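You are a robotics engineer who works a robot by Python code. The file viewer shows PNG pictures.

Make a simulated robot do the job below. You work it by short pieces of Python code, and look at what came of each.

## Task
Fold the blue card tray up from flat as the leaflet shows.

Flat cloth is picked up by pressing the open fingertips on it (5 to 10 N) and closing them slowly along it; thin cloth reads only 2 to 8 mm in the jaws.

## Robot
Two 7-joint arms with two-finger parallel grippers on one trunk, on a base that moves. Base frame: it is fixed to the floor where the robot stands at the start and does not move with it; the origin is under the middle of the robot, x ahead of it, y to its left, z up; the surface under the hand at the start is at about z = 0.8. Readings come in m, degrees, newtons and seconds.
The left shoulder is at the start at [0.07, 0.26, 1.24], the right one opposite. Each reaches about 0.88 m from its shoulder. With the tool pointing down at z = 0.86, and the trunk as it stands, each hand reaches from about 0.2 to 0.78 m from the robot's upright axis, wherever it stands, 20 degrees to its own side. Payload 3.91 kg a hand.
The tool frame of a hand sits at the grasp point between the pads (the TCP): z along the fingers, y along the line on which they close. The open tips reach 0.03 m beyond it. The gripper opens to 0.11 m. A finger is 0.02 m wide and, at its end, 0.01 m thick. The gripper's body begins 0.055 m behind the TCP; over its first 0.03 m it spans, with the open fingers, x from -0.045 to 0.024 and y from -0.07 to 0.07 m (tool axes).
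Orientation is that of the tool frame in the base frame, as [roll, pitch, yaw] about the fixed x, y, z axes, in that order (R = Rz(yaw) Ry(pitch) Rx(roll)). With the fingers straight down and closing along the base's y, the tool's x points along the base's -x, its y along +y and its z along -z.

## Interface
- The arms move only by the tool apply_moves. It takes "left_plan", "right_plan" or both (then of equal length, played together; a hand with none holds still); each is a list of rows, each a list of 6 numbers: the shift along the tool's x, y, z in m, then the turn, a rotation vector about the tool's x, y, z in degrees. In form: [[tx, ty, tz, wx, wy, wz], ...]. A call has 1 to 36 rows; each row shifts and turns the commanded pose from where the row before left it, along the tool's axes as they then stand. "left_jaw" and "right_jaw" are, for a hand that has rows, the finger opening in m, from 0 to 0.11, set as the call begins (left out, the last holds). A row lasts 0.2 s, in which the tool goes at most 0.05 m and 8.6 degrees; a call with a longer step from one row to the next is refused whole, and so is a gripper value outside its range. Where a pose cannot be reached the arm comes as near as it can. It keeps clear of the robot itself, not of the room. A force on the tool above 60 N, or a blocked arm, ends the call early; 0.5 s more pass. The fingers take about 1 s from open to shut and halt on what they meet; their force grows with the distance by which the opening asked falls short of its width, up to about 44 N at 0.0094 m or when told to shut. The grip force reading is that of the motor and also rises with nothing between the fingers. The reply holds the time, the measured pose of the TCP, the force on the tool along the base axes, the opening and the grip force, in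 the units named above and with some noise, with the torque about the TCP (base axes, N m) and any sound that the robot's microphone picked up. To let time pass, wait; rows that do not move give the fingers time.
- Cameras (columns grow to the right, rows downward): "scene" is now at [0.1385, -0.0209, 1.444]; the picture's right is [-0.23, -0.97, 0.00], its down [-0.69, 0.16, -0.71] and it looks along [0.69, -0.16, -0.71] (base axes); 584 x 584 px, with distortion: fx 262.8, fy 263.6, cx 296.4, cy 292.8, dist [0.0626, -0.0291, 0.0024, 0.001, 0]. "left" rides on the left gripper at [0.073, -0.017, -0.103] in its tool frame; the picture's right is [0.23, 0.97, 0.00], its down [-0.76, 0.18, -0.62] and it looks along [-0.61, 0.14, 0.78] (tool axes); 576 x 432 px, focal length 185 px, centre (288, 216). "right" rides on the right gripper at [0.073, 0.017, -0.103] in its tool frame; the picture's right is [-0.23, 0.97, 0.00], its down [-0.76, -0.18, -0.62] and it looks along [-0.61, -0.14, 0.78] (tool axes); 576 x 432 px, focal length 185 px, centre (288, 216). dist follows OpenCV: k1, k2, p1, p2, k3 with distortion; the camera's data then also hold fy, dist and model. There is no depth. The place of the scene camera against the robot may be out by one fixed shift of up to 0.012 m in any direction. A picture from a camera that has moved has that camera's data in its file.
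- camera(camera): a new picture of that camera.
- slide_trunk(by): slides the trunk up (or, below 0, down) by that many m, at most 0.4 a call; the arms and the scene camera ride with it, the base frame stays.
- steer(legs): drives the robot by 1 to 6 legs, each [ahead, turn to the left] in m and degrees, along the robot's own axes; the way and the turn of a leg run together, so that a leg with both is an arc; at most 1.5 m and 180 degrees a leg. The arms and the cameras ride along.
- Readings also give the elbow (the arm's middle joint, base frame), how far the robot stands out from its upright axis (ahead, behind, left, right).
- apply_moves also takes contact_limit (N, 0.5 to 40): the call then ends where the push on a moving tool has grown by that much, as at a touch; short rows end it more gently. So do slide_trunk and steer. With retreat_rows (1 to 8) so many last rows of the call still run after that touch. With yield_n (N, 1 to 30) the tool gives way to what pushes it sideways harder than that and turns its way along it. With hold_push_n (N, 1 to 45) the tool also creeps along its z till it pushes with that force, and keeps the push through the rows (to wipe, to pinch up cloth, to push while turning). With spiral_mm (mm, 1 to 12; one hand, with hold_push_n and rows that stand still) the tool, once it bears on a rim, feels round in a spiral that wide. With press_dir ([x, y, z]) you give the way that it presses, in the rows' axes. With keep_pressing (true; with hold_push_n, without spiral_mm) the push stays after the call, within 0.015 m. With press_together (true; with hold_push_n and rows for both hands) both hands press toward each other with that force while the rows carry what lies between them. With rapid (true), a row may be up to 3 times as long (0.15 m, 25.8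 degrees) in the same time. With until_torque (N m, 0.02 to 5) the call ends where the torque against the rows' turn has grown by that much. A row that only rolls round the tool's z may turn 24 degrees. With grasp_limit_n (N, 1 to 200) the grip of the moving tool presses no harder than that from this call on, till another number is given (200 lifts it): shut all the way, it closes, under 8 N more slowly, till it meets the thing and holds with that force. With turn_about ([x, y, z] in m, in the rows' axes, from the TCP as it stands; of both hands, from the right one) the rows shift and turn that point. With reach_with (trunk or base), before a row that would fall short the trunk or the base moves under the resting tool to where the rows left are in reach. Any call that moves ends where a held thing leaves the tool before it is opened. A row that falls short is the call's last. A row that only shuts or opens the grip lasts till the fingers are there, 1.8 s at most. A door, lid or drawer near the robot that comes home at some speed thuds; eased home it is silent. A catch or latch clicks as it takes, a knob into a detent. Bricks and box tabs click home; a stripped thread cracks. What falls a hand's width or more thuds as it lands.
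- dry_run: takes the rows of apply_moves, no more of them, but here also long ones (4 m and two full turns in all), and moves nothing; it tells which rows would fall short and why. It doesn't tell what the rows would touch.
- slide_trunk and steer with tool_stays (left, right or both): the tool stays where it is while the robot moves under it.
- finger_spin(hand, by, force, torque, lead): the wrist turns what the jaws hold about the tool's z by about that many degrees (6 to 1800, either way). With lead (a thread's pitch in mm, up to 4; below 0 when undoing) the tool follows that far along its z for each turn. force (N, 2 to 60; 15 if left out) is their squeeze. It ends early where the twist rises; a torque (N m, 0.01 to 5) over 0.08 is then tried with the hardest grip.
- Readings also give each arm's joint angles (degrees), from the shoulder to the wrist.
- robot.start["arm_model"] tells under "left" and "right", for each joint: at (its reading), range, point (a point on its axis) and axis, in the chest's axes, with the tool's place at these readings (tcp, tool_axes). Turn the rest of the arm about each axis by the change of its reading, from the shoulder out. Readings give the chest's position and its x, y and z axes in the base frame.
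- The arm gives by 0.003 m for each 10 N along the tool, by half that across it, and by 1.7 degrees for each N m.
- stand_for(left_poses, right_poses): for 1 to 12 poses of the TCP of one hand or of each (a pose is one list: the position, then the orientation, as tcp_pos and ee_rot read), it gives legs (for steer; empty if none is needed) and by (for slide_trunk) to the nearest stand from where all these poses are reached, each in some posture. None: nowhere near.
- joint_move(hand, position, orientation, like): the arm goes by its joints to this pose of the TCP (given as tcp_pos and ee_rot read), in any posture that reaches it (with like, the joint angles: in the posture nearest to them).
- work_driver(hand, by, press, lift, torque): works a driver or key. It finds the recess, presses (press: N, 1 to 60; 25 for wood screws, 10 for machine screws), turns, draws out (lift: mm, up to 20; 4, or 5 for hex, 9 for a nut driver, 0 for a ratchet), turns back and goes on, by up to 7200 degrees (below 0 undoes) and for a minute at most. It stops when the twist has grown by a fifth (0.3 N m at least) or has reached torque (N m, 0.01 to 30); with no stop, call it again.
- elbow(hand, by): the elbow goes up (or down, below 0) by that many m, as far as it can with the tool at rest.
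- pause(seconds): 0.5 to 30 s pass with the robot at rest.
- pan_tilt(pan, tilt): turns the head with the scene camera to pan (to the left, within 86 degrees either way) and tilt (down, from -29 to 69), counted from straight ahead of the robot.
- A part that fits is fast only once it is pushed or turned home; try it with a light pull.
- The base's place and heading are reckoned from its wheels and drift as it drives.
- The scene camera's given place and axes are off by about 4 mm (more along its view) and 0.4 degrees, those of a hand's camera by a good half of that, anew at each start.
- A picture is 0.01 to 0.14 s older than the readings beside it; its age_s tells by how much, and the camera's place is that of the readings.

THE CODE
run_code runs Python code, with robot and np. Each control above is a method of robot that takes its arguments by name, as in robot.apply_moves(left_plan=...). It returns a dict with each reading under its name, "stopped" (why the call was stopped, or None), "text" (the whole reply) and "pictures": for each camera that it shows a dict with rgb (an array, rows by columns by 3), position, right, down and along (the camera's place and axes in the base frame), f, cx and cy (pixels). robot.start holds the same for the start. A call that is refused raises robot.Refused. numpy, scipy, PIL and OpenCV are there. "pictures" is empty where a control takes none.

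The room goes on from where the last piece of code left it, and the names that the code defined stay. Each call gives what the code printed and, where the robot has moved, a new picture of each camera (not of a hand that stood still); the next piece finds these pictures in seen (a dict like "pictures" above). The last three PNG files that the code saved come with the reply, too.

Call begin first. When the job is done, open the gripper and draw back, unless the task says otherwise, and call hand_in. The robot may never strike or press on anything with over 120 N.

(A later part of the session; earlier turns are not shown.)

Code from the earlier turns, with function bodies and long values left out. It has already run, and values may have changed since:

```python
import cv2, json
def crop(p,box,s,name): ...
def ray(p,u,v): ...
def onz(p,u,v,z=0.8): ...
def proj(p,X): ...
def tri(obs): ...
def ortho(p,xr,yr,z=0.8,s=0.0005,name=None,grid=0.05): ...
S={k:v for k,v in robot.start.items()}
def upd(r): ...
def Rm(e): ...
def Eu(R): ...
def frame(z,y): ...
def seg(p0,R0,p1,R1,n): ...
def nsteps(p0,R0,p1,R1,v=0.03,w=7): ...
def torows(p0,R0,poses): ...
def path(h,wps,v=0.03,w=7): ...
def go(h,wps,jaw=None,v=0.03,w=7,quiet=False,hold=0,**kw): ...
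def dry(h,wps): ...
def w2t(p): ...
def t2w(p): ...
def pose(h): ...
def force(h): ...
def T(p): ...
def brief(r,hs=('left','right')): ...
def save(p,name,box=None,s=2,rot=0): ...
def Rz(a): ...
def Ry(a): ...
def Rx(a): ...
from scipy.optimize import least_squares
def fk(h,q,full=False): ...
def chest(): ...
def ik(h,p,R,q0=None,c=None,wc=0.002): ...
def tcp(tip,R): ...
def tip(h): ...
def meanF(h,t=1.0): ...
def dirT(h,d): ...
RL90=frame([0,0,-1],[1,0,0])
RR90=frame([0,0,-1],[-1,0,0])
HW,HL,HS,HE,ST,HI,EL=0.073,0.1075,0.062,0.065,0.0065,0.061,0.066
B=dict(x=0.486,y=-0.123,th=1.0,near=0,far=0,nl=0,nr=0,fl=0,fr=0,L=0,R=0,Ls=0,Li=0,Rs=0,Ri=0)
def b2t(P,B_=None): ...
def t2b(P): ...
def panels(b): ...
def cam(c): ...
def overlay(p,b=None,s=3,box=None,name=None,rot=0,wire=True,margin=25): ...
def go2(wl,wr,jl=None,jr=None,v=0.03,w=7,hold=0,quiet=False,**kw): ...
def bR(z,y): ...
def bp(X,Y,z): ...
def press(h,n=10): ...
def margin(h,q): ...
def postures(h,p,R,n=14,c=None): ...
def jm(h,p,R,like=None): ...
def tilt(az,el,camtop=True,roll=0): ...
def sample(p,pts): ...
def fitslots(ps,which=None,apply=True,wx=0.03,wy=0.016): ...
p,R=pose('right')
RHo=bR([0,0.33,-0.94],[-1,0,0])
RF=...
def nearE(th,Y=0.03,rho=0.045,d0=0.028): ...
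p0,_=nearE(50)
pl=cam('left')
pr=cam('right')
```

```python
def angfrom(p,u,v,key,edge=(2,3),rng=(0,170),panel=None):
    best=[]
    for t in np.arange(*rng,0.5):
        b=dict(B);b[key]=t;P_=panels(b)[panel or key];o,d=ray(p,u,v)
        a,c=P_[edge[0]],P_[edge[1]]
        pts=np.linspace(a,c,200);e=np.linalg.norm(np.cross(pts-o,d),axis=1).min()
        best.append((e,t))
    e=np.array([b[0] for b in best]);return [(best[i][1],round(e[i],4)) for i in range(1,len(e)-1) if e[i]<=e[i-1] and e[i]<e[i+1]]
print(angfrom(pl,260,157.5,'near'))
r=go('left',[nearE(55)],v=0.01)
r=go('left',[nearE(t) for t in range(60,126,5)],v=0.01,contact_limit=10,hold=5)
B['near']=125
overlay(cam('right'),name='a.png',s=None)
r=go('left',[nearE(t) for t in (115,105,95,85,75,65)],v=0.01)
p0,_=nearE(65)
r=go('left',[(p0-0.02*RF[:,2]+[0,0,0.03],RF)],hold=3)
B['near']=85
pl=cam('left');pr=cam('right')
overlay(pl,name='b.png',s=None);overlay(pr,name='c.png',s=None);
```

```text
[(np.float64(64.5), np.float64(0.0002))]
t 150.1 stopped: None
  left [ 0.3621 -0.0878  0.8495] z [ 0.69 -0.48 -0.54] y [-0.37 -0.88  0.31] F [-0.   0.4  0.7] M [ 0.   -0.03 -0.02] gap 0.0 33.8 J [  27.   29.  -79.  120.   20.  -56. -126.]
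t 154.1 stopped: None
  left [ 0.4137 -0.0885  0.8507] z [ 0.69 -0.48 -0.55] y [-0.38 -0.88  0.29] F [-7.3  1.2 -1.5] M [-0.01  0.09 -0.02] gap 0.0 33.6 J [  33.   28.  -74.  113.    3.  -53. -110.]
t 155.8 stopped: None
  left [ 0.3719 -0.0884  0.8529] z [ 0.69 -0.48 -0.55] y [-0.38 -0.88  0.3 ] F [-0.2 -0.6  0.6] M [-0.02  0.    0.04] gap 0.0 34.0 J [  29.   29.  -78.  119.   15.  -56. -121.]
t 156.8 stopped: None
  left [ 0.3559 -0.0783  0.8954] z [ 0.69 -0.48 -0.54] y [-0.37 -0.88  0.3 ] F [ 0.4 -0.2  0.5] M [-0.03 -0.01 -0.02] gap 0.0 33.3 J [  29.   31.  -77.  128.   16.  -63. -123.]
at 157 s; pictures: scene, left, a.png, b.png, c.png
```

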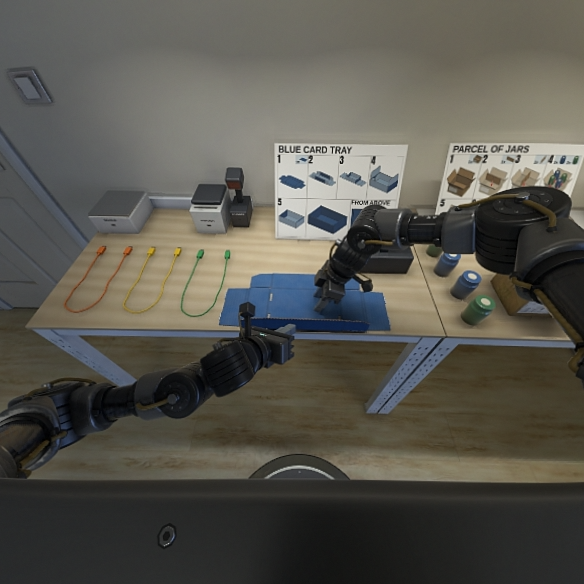

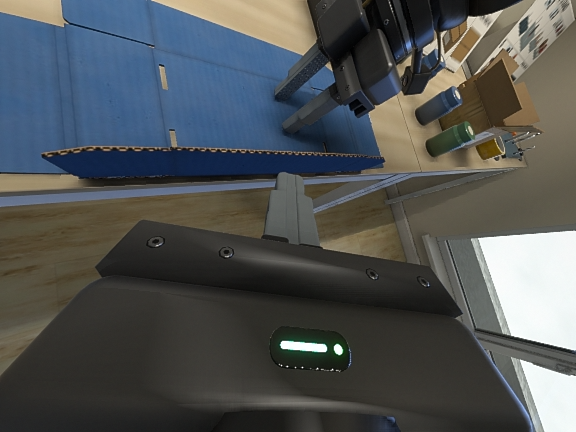

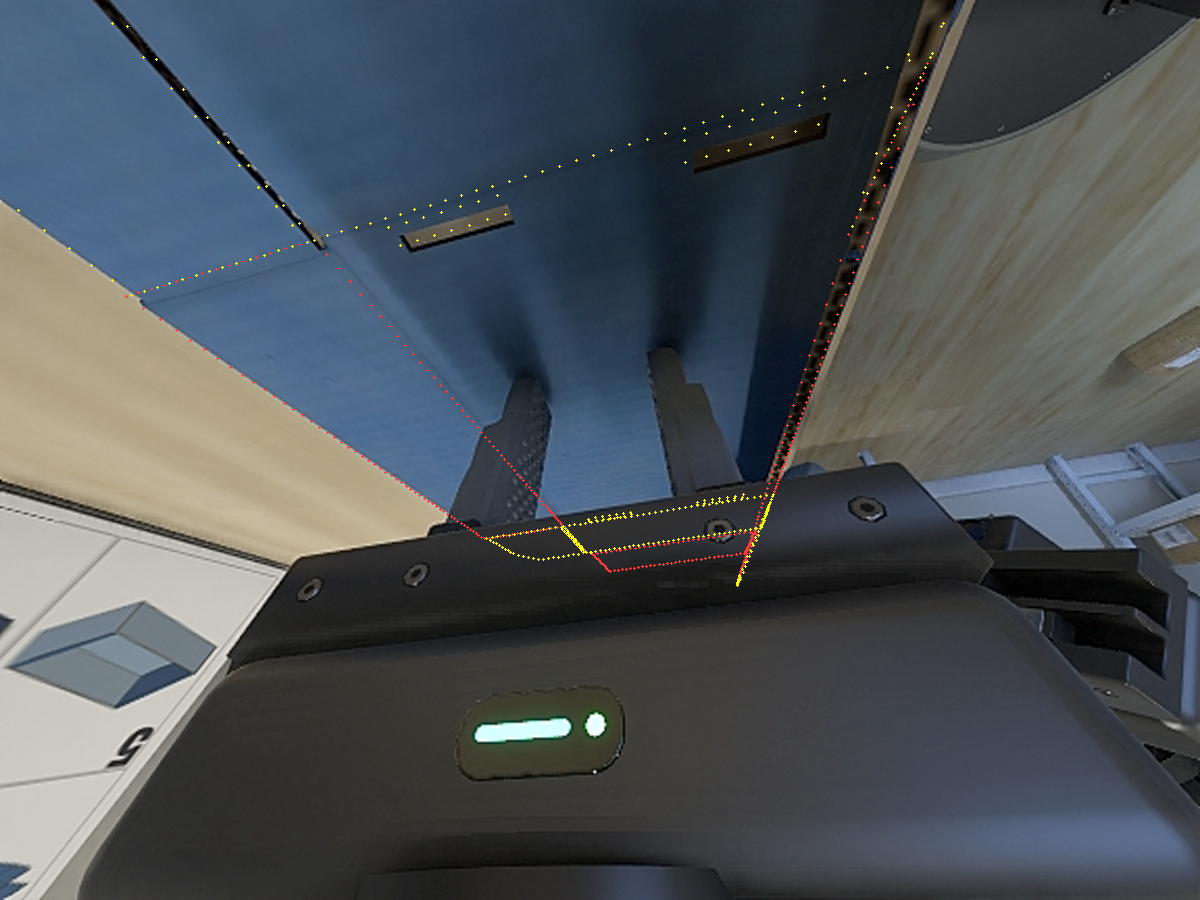

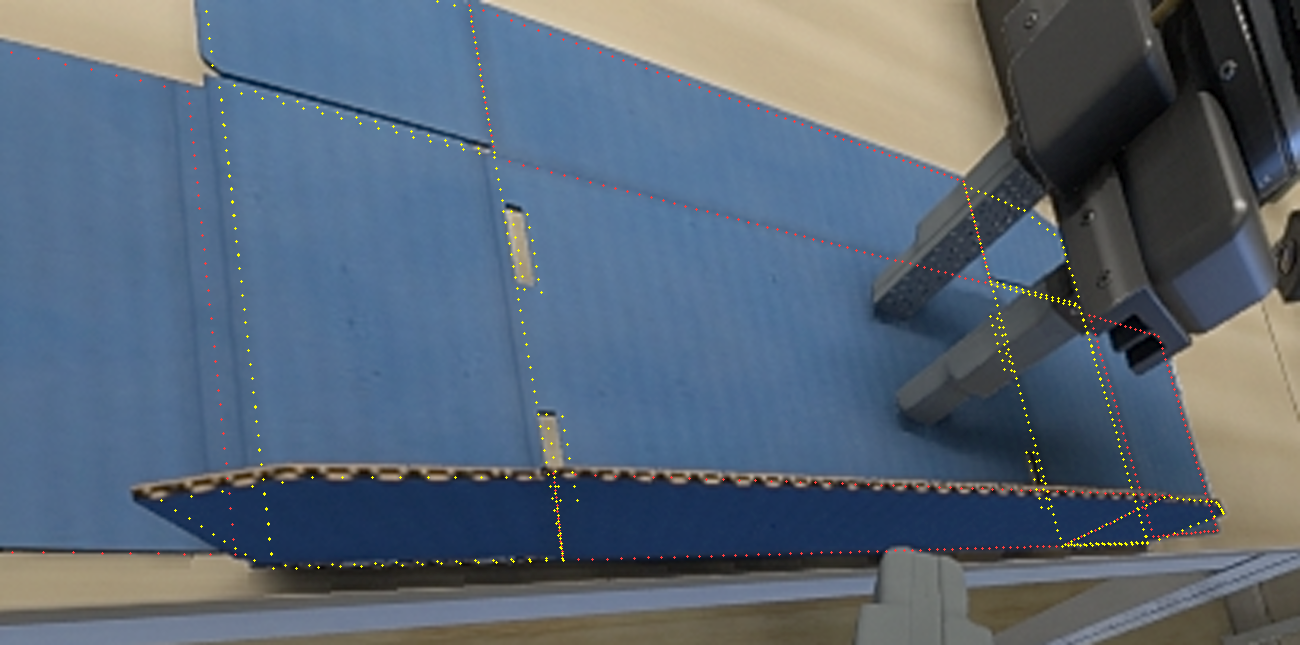

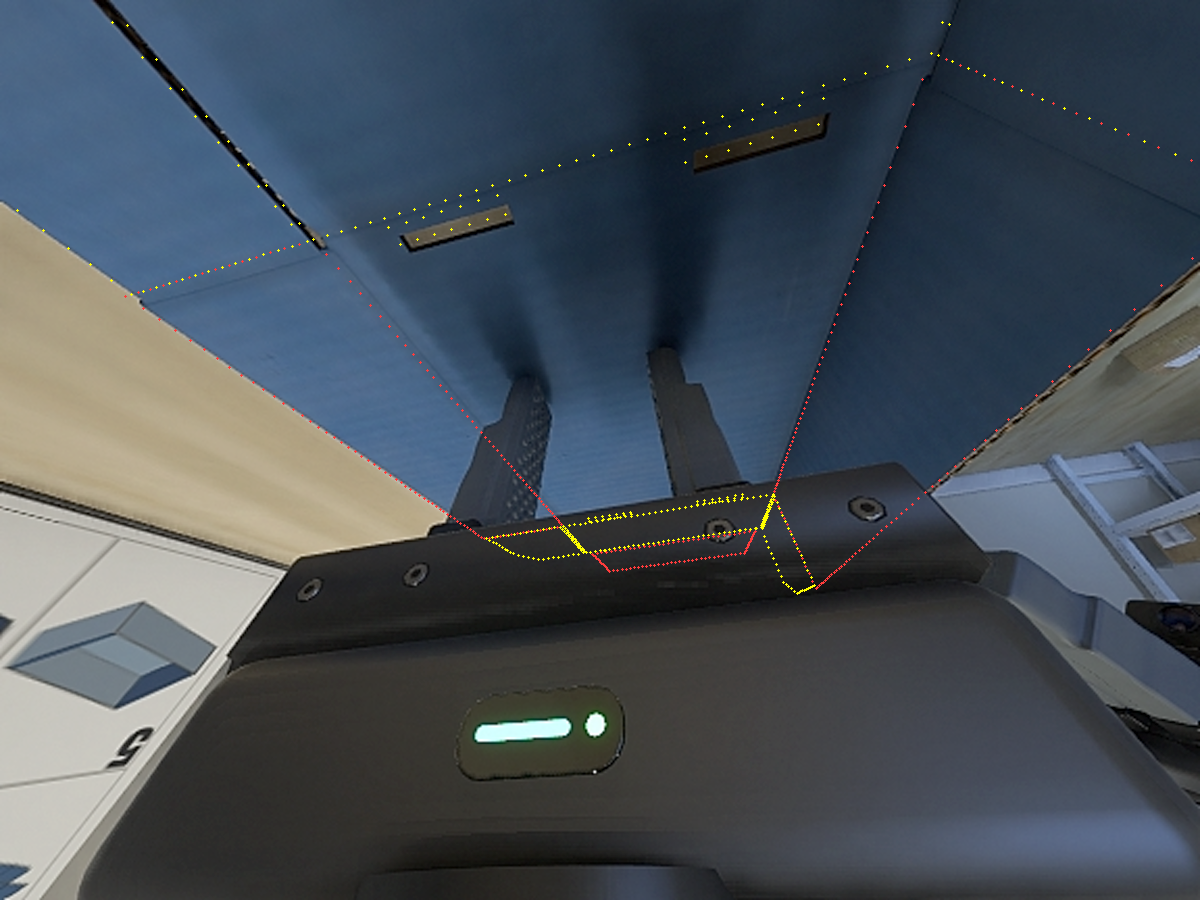

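```python
B['near']=86
r=go('left',[(tcp(bp(-0.12,0.10,0.14),tilt(-45,50)),tilt(-45,50))])
RP=bR([-0.044,0,-1],[1,0,0])
dry('left',[([0.45,0.0,0.98],tilt(-45,75)),([0.52,-0.02,0.97],tilt(-45,90)),([0.56,-0.05,0.95],RP),(tcp(bp(0.085,0.04,0.0),RP),RP)])
p,R=pose('right')
r=go('right',[(p+[0,0,0.02],None)])
RHo=bR([0,0.42,-0.91],[-1,0,0])
r=go('right',[(tcp(bp(-0.008,-0.025,0.02),RHo),RHo)],jaw=0.04,hold=1)
r=go('right',[(tcp(bp(-0.008,-0.025,-0.003),RHo),RHo)],v=0.002,contact_limit=3)
r=press('right',28)
dry('left',[([0.45,0.0,0.98],tilt(-45,75)),([0.52,-0.02,0.97],tilt(-45,90)),([0.56,-0.05,0.95],RP),(tcp(bp(0.085,0.04,0.0),RP),RP),(tcp(bp(0.02,0.04,0.035),RP),RP)])
```

```text
t 158.3 stopped: None
  left [ 0.36   -0.0096  0.9626] z [ 0.45 -0.46 -0.77] y [-0.71 -0.7   0.  ] F [ 0.  -0.7  0.2] M [0.01 0.01 0.  ] gap 0.0 33.6 J [ 80.  37. -94. 136. -57. -42. -53.]
left hand would fall short: row 4 (row 4: joint 3 at its end (1 is at the shoulder); short by 0.042 m and 0.0 degrees; another posture of the arm reaches the last pose; with reach_with the robot looks for a place from which the rows are in reach)
t 159.0 stopped: None
  right [ 0.505  -0.1686  0.8429] z [ 0.    0.33 -0.94] y [-1.  0.  0.] F [-0.4  0.8  0.5] M [ 0.01 -0.02 -0.01] gap 0.0407 0.0 J [  84.   13. -112.   74.  -48.    9.   66.]
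t 159.9 stopped: None
  right [ 0.4857 -0.1581  0.8482] z [-0.    0.42 -0.91] y [-1. -0.  0.] F [-0.2  0.5 -0.3] M [0.02 0.04 0.  ] gap 0.0407 0.1 J [  83.   17. -109.   81.  -45.    6.   66.]
t 162.2 stopped: stopped in row 9 (right hand): the force on the tool changed by as much as was asked; the commanded pose now lies on the row's line, as far along as the tool got
  right [ 0.4865 -0.1616  0.835 ] z [-0.    0.42 -0.91] y [-1.   -0.01  0.  ] F [ 1.2 -0.   0.3] M [ 0.   -0.01  0.  ] gap 0.0407 0.2 J [  81.   17. -110.   80.  -44.    6.   65.]
t 163.6 stopped: None
  right [ 0.4865 -0.1623  0.8348] z [-0.    0.43 -0.9 ] y [-1.   -0.01 -0.  ] F [-1.  -4.3 28.9] M [ 0.    0.17 -0.02] gap 0.0407 0.0 J [  81.   17. -110.   79.  -44.    7.   64.]
left hand would fall short: row 4 (row 4: joint 3 at its end (1 is at the shoulder); short by 0.043 m and 0.0 degrees; another posture of the arm reaches the last pose; with reach_with the robot looks for a place from which the rows are in reach)
at 164 s; pictures: scene, right, left
```

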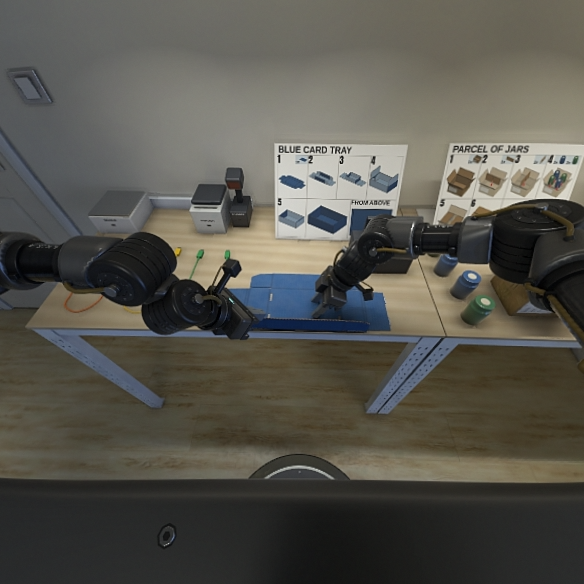

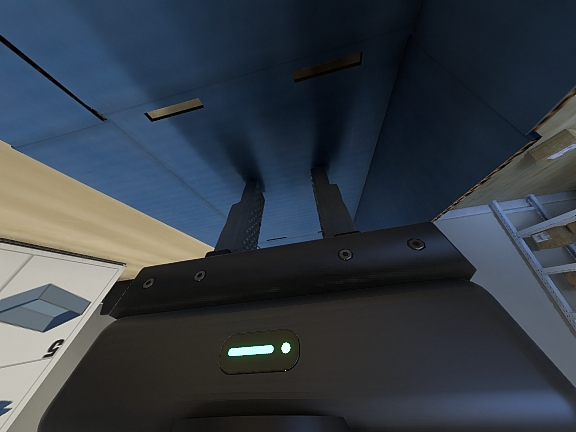

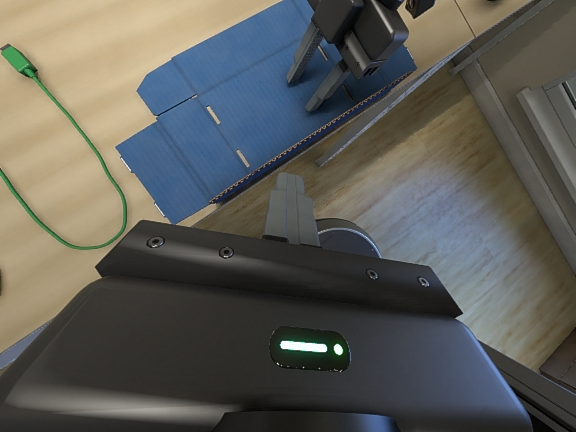

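```python
r=go('left',[([0.45,0.02,0.98],tilt(-45,75)),([0.52,0.0,0.97],tilt(-45,90)),([0.56,-0.03,0.95],RP)],jaw=0.11)
c,_=chest()
for dz in(0,-0.08,-0.16):
    print(dz);postures('left',tcp(bp(0.085,0.04,0.0),RP),RP,8,c+[0,0,dz])
dry('left',[(tcp(bp(0.085,0.04,0.0),RP),RP)])
```

```text
t 169.9 stopped: None
  left [ 0.5616 -0.0305  0.9504] z [-0.04 -0.   -1.  ] y [ 1.    0.   -0.04] F [-0.   0.3  0.5] M [-0.01 -0.01  0.  ] gap 0.1099 0.1 J [  96.   -6. -120.   44.  -74.   28.   51.]
0
[ 59. -16. -10.  24. -26. -87. -47.] margin 7 elbow [0.31 0.04 1.08]
-0.08
[ 67. -16.  -2.  22. -55. -94. -21.] margin 7 elbow [0.33 0.05 1.05]
[  91.  -20. -147.   27.  -56.   51.   61.] margin 0 elbow [0.34 0.   1.13]
-0.16
[ 101.  -19. -147.   35.  -56.   56.   64.] margin 0 elbow [0.34 0.01 1.12]
left hand would fall short: row 1 (row 1: joint 3 at its end (1 is at the shoulder); short by 0.043 m and 0.0 degrees; another posture of the arm reaches the last pose; with reach_with the robot looks for a place from which the rows are in reach)
at 170 s; pictures: scene, left
```

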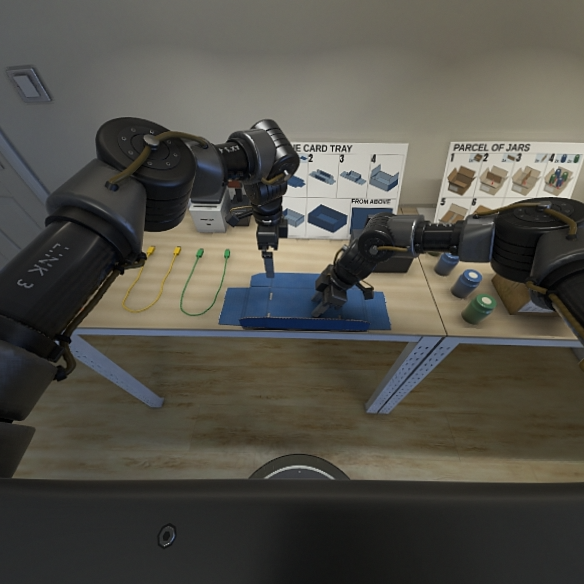

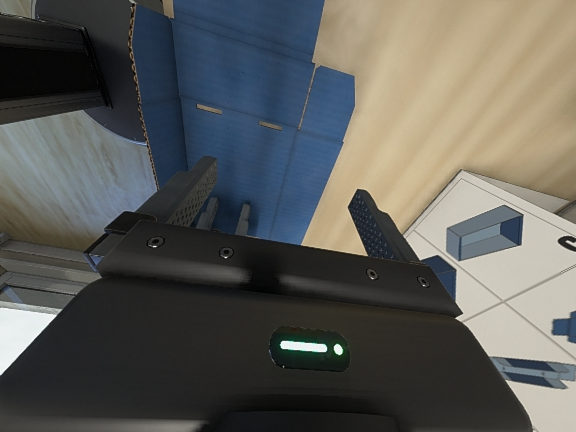

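```python
p,R=pose('right')
r=go('right',[(p+[0,-0.02,0.05],None),(p+[0,-0.02,0.11],None)])
r=go2([([0.42,-0.01,0.96],RL90)],[([0.42,-0.23,0.96],RR90)],0.11,0.11)
r=upd(robot.steer(legs=[[0.11,-1.0]]));brief(r);print(chest())
pl=cam('left');pr=cam('right')
fitslots([pl,pr])
overlay(pl,name='a.png',s=None);overlay(pr,name='b.png',s=None);
```

```text
t 171.4 stopped: None
  right [ 0.4849 -0.1824  0.9303] z [-0.    0.42 -0.91] y [-1. -0. -0.] F [ 0.  -0.1 -0.5] M [-0.01 -0.01 -0.02] gap 0.0407 0.1 J [  91.   23. -105.   90.  -52.    9.   71.]
t 173.7 stopped: None
  left [ 0.4171 -0.0109  0.9601] z [-0. -0. -1.] y [ 1.  0. -0.] F [ 0.6 -0.8 -0.3] M [-0.02 -0.01 -0.03] gap 0.1099 0.1 J [ 102.   13. -110.  102.  -71.    8.   87.]
  right [ 0.419  -0.2284  0.9598] z [ 0.    0.01 -1.  ] y [-1.  0. -0.] F [0.5 0.3 0.7] M [-0.    0.01  0.01] gap 0.1097 0.1 J [ 102.   16. -111.  105.  -70.    7.   90.]
t 175.6 stopped: None
  left [ 0.5274 -0.0159  0.9629] z [-0.  0. -1.] y [ 1.   -0.01 -0.  ] F [-0.2  0.3 -0.6] M [-0.02  0.02  0.  ] gap 0.1099 0.0 J [ 102.   13. -110.  102.  -71.    8.   87.]
  right [ 0.5263 -0.2337  0.9601] z [ 0.01  0.   -1.  ] y [-1.    0.02 -0.01] F [0.3 0.9 0.2] M [ 0.01  0.01 -0.01] gap 0.1097 0.0 J [ 102.   16. -111.  105.  -70.    7.   90.]
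(array([ 0.0325, -0.1213,  1.2362]), array([[ 0.9999, -0.011 , -0.0014],
       [ 0.011 ,  0.9999, -0.    ],
       [ 0.0014,  0.    ,  1.    ]]))
  slot -1 1 [ 0.4497 -0.0177] 0.03 0.0055
  slot 1 1 [ 0.5264 -0.0181] 0.03 0.0055
  slot -1 -1 [ 0.4525 -0.2269] 0.03 0.0055
  slot 1 -1 [ 0.5287 -0.2272] 0.03 0.005
fit [ 0.4893 -0.1225  0.5879] res 0.0022
at 176 s; pictures: scene, right, left, a.png, b.png
```

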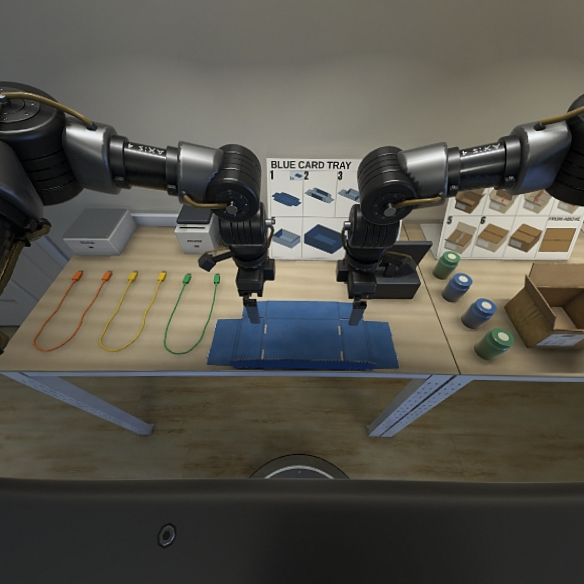

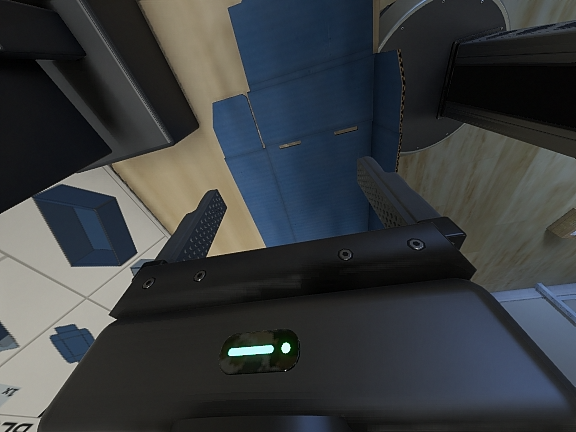

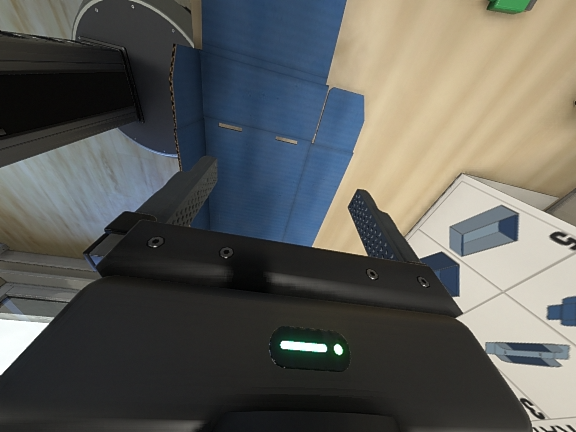

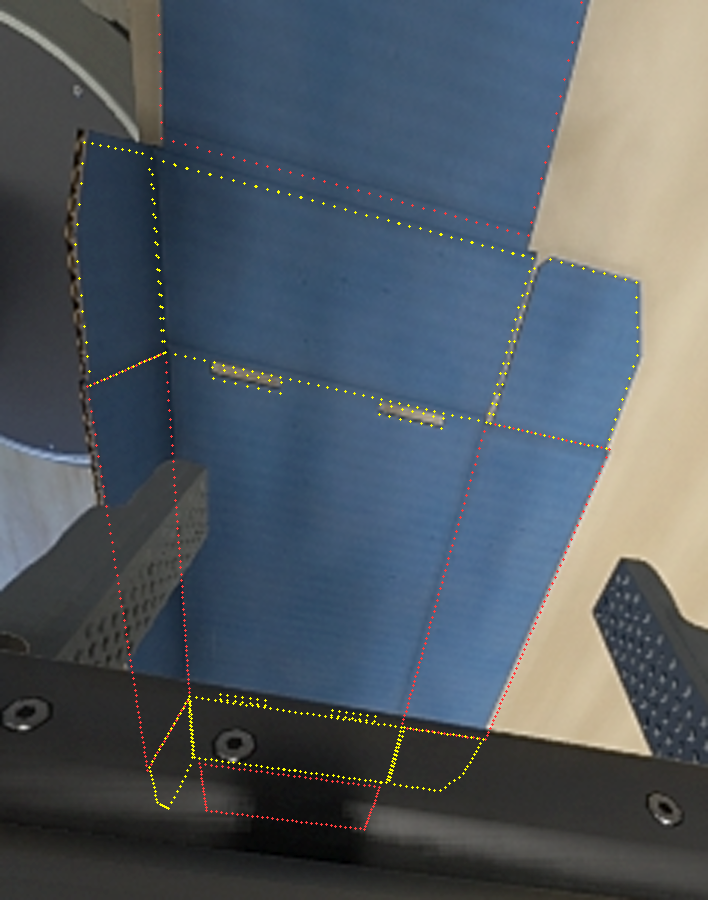

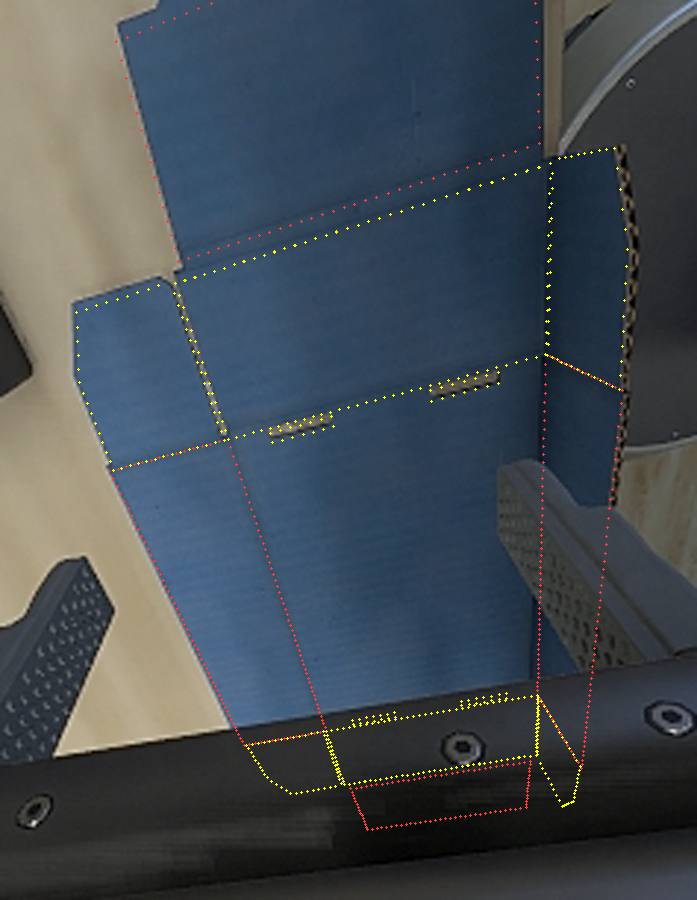

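```python
RHo=bR([0,0.42,-0.91],[-1,0,0]);RP=bR([-0.044,0,-1],[1,0,0])
r=go('left',[([0.55,0.02,0.96],RP)],jaw=0.09)
r=go('right',[(tcp(bp(-0.008,-0.03,0.10),RHo),RHo),(tcp(bp(-0.008,-0.025,0.02),RHo),RHo)],jaw=0.04,hold=1)
r=go('right',[(tcp(bp(-0.008,-0.025,-0.003),RHo),RHo)],v=0.002,contact_limit=3)
r=press('right',28)
def padpose(P,R,gap,side=1):  # P: middle of the pad's tip edge
    return (np.array(P)-side*gap/2*R[:,1]-0.03*R[:,2],R)
dry('left',[padpose(bp(0.142,0.04,0.03),RP,0.09),padpose(bp(0.142,0.04,0.0),RP,0.09),padpose(bp(0.1,0.04,0.03),RP,0.09),padpose(bp(0.045,0.04,0.035),RP,0.05)])
```

```text
t 176.4 stopped: None
  left [0.5528 0.0203 0.9597] z [-0.05  0.   -1.  ] y [ 1.    0.01 -0.05] F [-0.7  0.2 -0.6] M [ 0.02  0.02 -0.01] gap 0.0899 0.1 J [ 103.   16. -115.   97.  -68.   12.   81.]
t 178.4 stopped: None
  right [ 0.4834 -0.159   0.8472] z [-0.    0.42 -0.91] y [-1.   -0.01  0.  ] F [-0.  -0.2 -0.4] M [0. 0. 0.] gap 0.0398 0.0 J [  80.   22. -108.  106.  -46.  -10.   77.]
t 180.8 stopped: stopped in row 9 (right hand): the force on the tool changed by as much as was asked; the commanded pose now lies on the row's line, as far along as the tool got
  right [ 0.4808 -0.161   0.8343] z [-0.    0.42 -0.91] y [-1.   -0.01  0.  ] F [-0.4 -0.6  1.1] M [0.03 0.02 0.04] gap 0.0398 0.1 J [  78.   22. -108.  105.  -45.  -11.   76.]
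t 182.3 stopped: None
  right [ 0.4808 -0.161   0.8338] z [-0.    0.42 -0.91] y [-1.   -0.01 -0.  ] F [-2.9 -4.4 26.2] M [-0.05  0.2   0.03] gap 0.0398 0.4 J [  78.   22. -108.  104.  -45.  -11.   75.]
every row is in reach
at 182 s; pictures: scene, right, left
```

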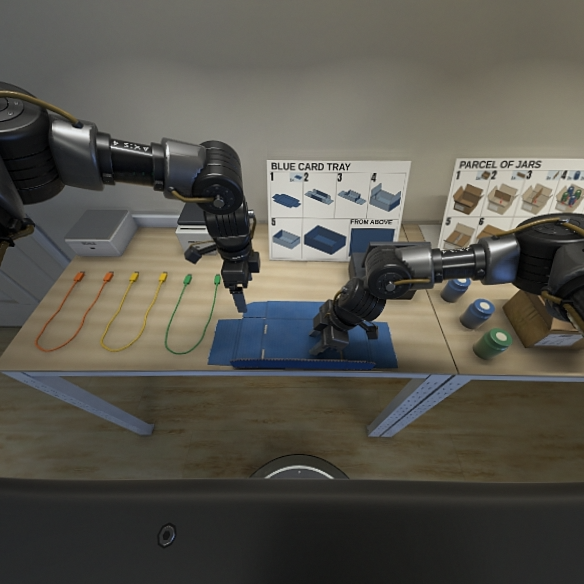

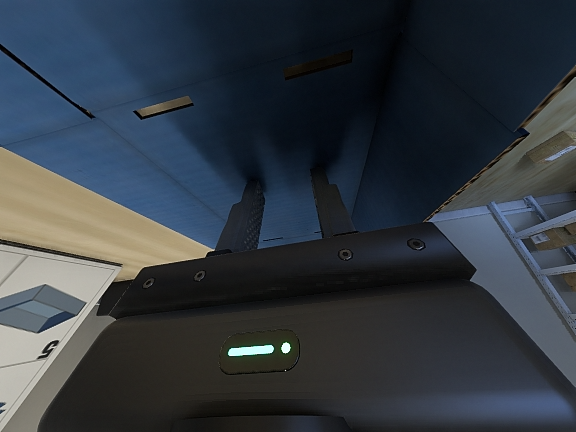

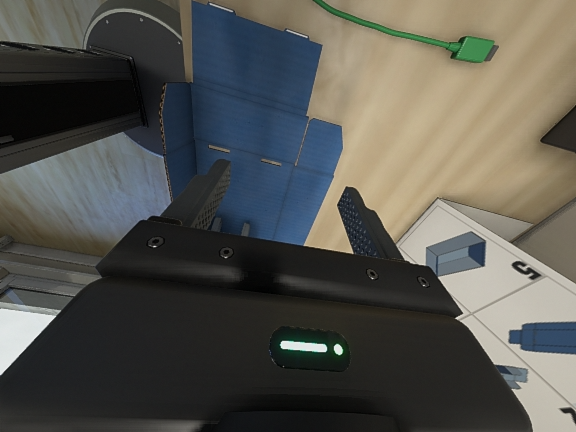

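```python
for Y in (0.015,0.025):
    dry('left',[padpose(bp(0.142,Y,0.03),RP,0.09),padpose(bp(0.142,Y,0.0),RP,0.09),padpose(bp(0.1,Y,0.03),RP,0.09),padpose(bp(0.045,Y,0.035),RP,0.05)])
Y=0.03
r=go('left',[padpose(bp(0.142,Y,0.10),RP,0.09),padpose(bp(0.142,Y,0.015),RP,0.09)],hold=2)
r=go('left',[padpose(bp(0.142,Y,-0.005),RP,0.09)],v=0.0015,contact_limit=2.5)
def padpt(h,side=1):
    p,R=pose(h);return p+0.03*R[:,2]+side*S[h+'_finger_gap']/2*R[:,1]
print(t2b(padpt('left')))
overlay(cam('left'),name='a.png',s=4,box=(220,80,460,260));
```

```text
every row is in reach
every row is in reach
t 184.9 stopped: None
  left [ 0.5912 -0.0915  0.8483] z [-0.04  0.   -1.  ] y [ 1.    0.01 -0.04] F [0.1 0.1 0. ] M [-0.    0.01 -0.01] gap 0.0899 0.1 J [  88.   -6. -121.   64.  -62.   14.   73.]
t 187.9 stopped: stopped in row 12 (left hand): the force on the tool changed by as much as was asked; the commanded pose now lies on the row's line, as far along as the tool got
  left [ 0.5873 -0.0898  0.8329] z [-0.05 -0.   -1.  ] y [ 1.    0.01 -0.05] F [-0.5 -1.2  0.4] M [ 0.03 -0.02 -0.03] gap 0.0899 0.1 J [  86.   -6. -121.   63.  -61.   13.   72.]
[ 0.1418  0.0316 -0.0007]
at 188 s; pictures: scene, left, a.png
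```

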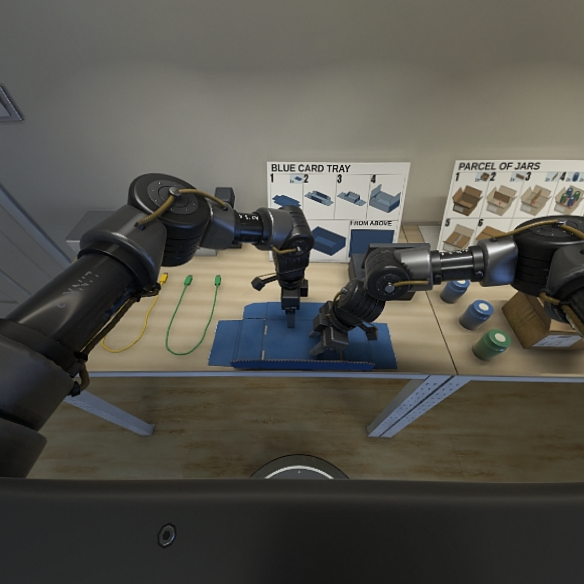

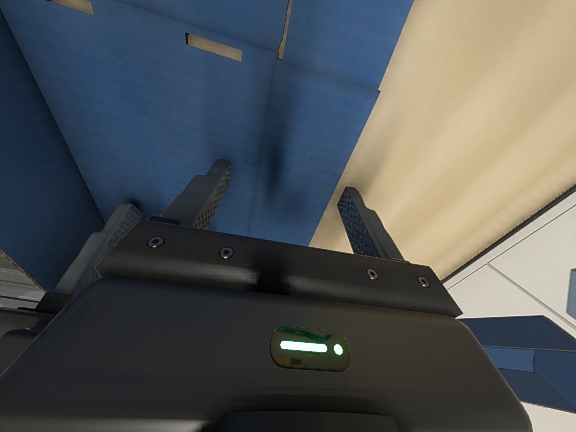

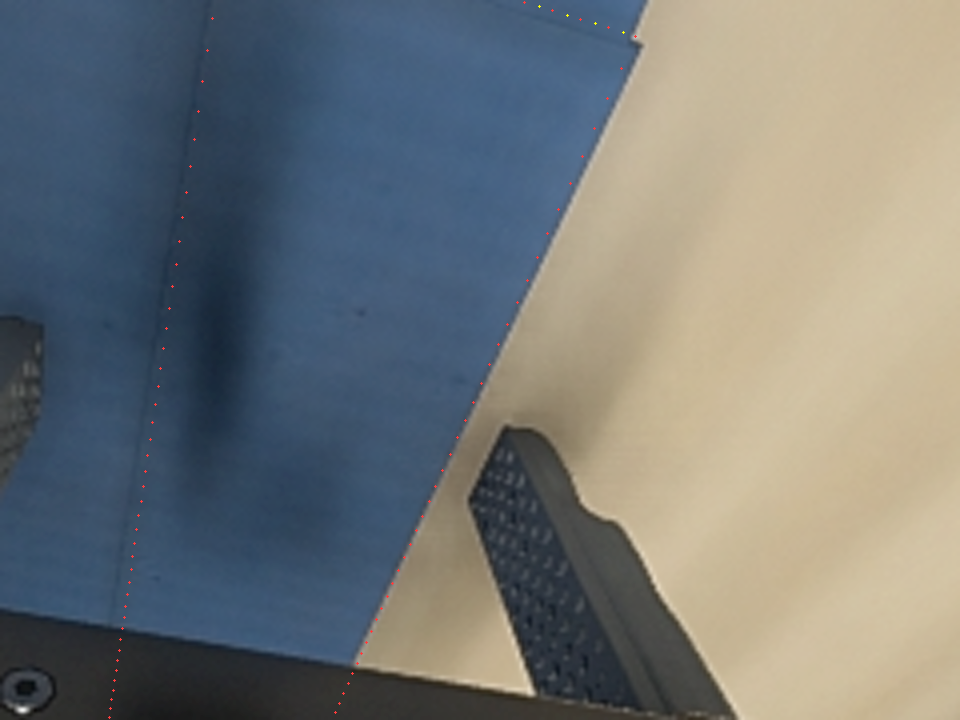

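```python
p,R=pose('left')
r=go('left',[(p+[-0.002,-0.012,0.0001],None)],v=0.003)
p,R=pose('left')
r=go('left',[(p+[-0.012,0,0.0],None)],v=0.001,contact_limit=4)
print(t2b(padpt('left')))
r=go('left',[(pose('left')[0],None)],hold=4,hold_push_n=8,press_dir=dirT('left',[-1,0,0]))
print(t2b(padpt('left')))
p,R=pose('left')
r=go('left',[(p+[0,0,0.012],None)],v=0.001,hold_push_n=8,press_dir=dirT('left',[-1,0,0]))
print(t2b(padpt('left')),force('right'))
overlay(cam('left'),name='a.png',s=3,box=(160,0,480,260));overlay(cam('right'),name='b.png',s=None);
```

```text
t 189.1 stopped: None
  left [ 0.5857 -0.1003  0.8327] z [-0.05 -0.   -1.  ] y [ 1.    0.01 -0.05] F [ 0.3  0.7 -0.6] M [-0.01 -0.    0.03] gap 0.0899 0.2 J [  86.   -7. -121.   61.  -62.   13.   72.]
t 191.5 stopped: stopped in row 9 (left hand): the force on the tool changed by as much as was asked; the commanded pose now lies on the row's line, as far along as the tool got
  left [ 0.5787 -0.1032  0.834 ] z [-0.05 -0.   -1.  ] y [ 1.    0.01 -0.05] F [1.7 1.3 0.4] M [-0.02 -0.08  0.02] gap 0.0903 1.2 J [  86.   -7. -120.   63.  -62.   12.   73.]
[0.1334 0.0184 0.0005]
t 192.6 stopped: None
  left [ 0.5794 -0.1017  0.8326] z [-0.04 -0.   -1.  ] y [ 1.    0.01 -0.04] F [6.2 0.5 0.6] M [-0.03 -0.17 -0.04] gap 0.091 3.2 J [  86.   -6. -120.   64.  -62.   11.   74.]
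[ 0.1346  0.0198 -0.0006]
t 195.8 stopped: None
  left [ 0.5785 -0.1026  0.8431] z [-0.04 -0.   -1.  ] y [ 1.    0.01 -0.04] F [-0.4 -0.3 -0.2] M [-0.02 -0.01 -0.01] gap 0.0897 0.1 J [  87.   -6. -119.   66.  -63.   12.   74.]
[0.1329 0.019  0.0097] [-1.8305 -2.6494 26.3   ]
at 196 s; pictures: scene, left, a.png, b.png
```

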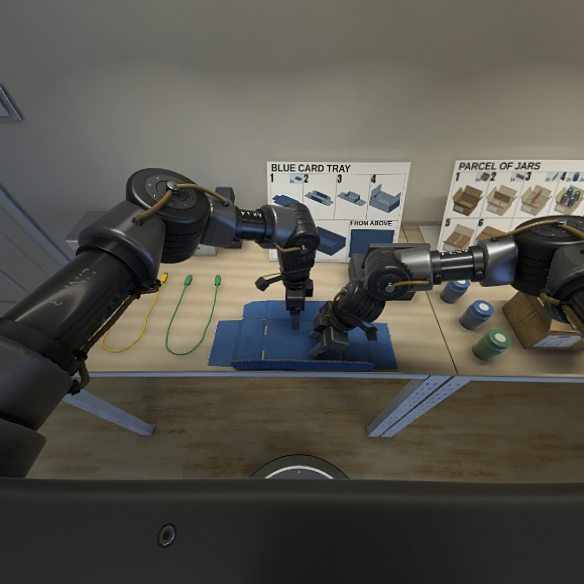

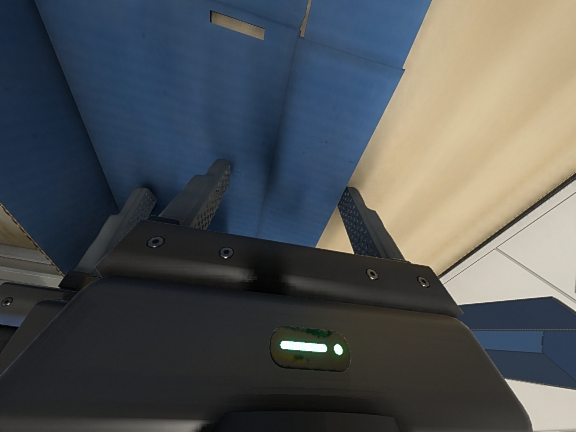

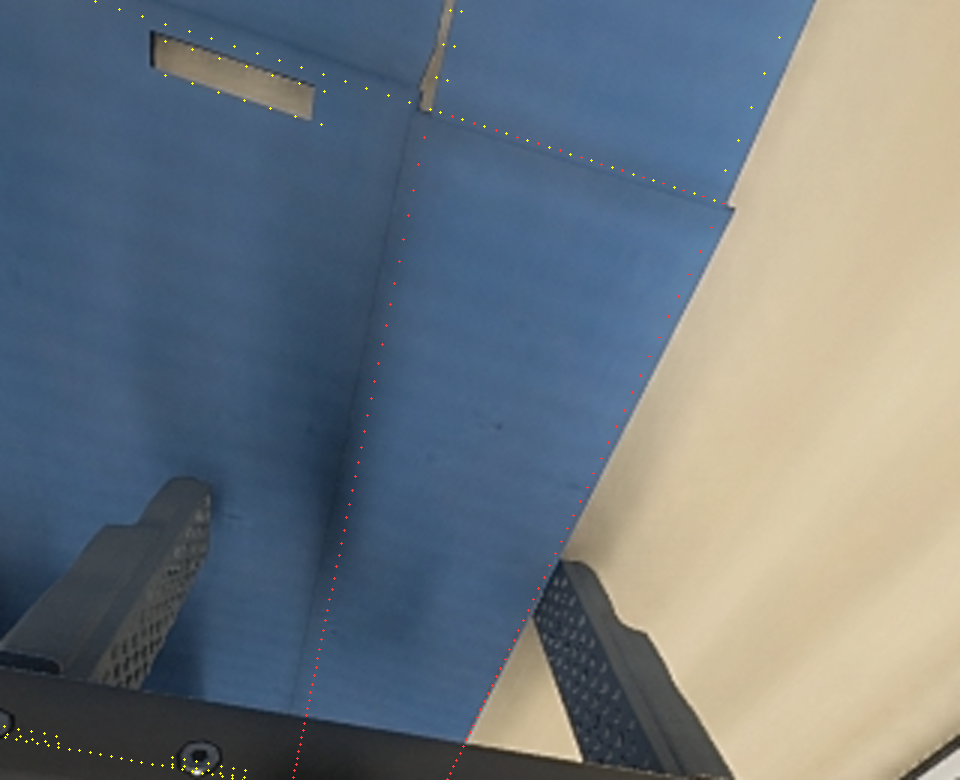

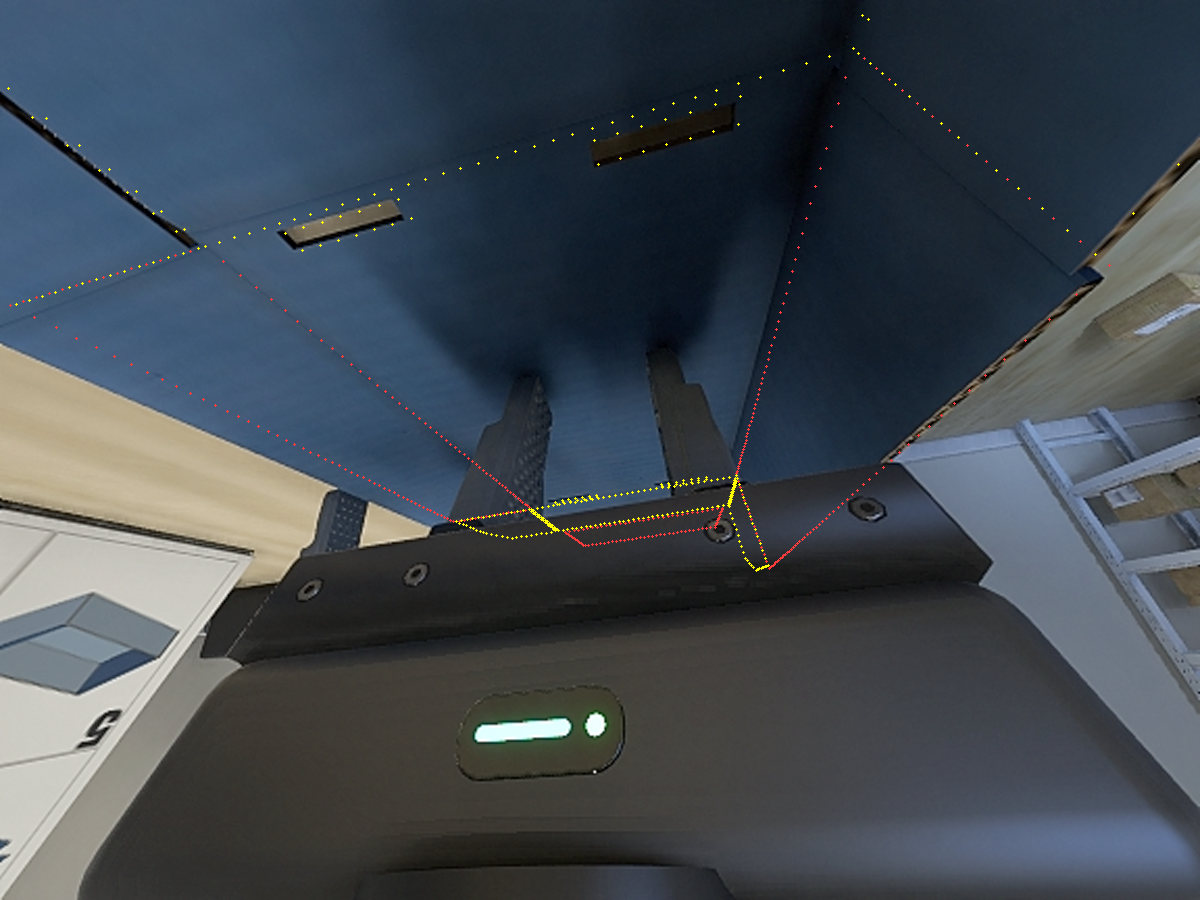

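```python
pr=cam('right');pl=cam('left')
print(angfrom(pr,76.8,196.8,'far',rng=(-10,90)), angfrom(pl,403,70,'far',rng=(-10,90)))
print(meanF('left'))
save(pr,'a.png',(100,180,260,290),7)
```

```text
[(np.float64(10.5), np.float64(0.0002))] [(np.float64(5.0), np.float64(0.0004)), (np.float64(40.5), np.float64(0.0004))]
[ 0.5135 -0.5624 -0.3   ]
at 197 s; pictures: scene, a.png
```

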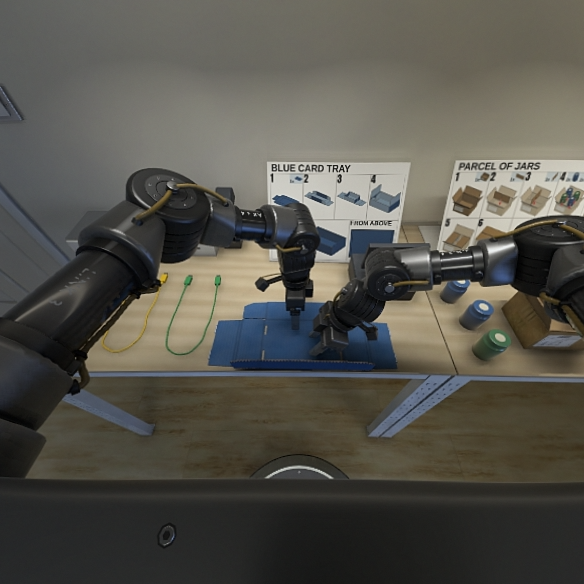

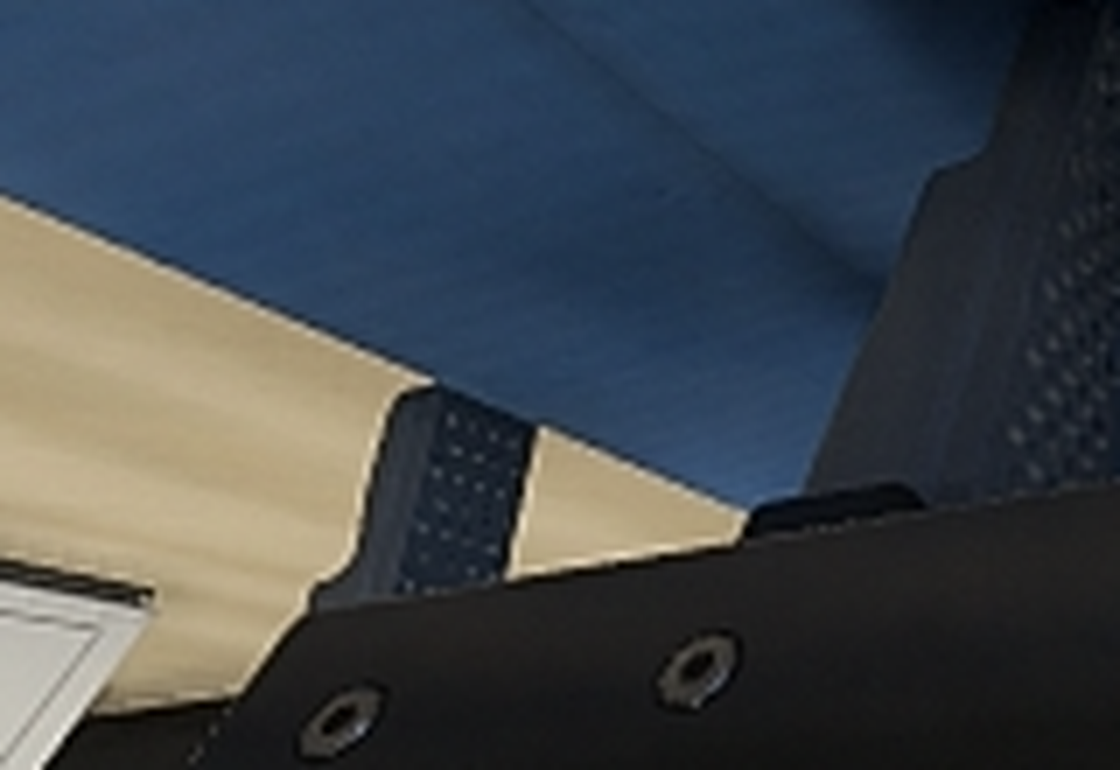

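```python
p,R=pose('left')
r=go('left',[(p+[0.003,0,0.0],None),(p+[0.003,0,-0.007],None)],v=0.002,hold=2)
p,R=pose('left')
r=go('left',[(p+[-0.008,0,0.0],None)],v=0.001,contact_limit=3)
print(t2b(padpt('left')))
p,R=pose('left');a0=np.radians(10)
wps=[(p+Rz(B['th'])@np.array([0.062*(np.cos(np.radians(t))-np.cos(a0)),0,0.062*(np.sin(np.radians(t))-np.sin(a0))]),None) for t in [10]*3+list(np.arange(11,43,1.0))]
r=go('left',wps,hold_push_n=7,press_dir=dirT('left',[-1,0,0]))
print(t2b(padpt('left')),force('right'))
B['far']=42
overlay(cam('left'),name='a.png',s=3,box=(160,0,480,260));overlay(cam('right'),name='b.png',s=None);
```

```text
t 198.5 stopped: None
  left [ 0.5799 -0.1021  0.839 ] z [-0.05 -0.   -1.  ] y [ 1.    0.01 -0.05] F [ 0.6 -0.5  0.3] M [ 0.01 -0.01 -0.01] gap 0.0898 0.1 J [  86.   -6. -120.   64.  -63.   12.   74.]
t 200.7 stopped: None
  left [ 0.5721 -0.1034  0.8372] z [-0.05 -0.   -1.  ] y [ 1.    0.01 -0.05] F [ 1.  -0.2  0.7] M [-0.02 -0.03 -0.02] gap 0.0898 0.1 J [  86.   -6. -119.   66.  -63.   11.   75.]
[0.1264 0.0182 0.0035]
t 208.1 stopped: None
  left [ 0.4819 -0.1026  0.8673] z [-0.05 -0.   -1.  ] y [ 1.    0.01 -0.05] F [-0.4  0.6 -0.5] M [ 0.    0.   -0.02] gap 0.0898 0.1 J [  88.   -0. -112.   93.  -68.   -0.   93.]
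[0.0361 0.0198 0.0336] [-1.3457 -3.4335 27.2   ]
at 208 s; pictures: scene, left, a.png, b.png
```

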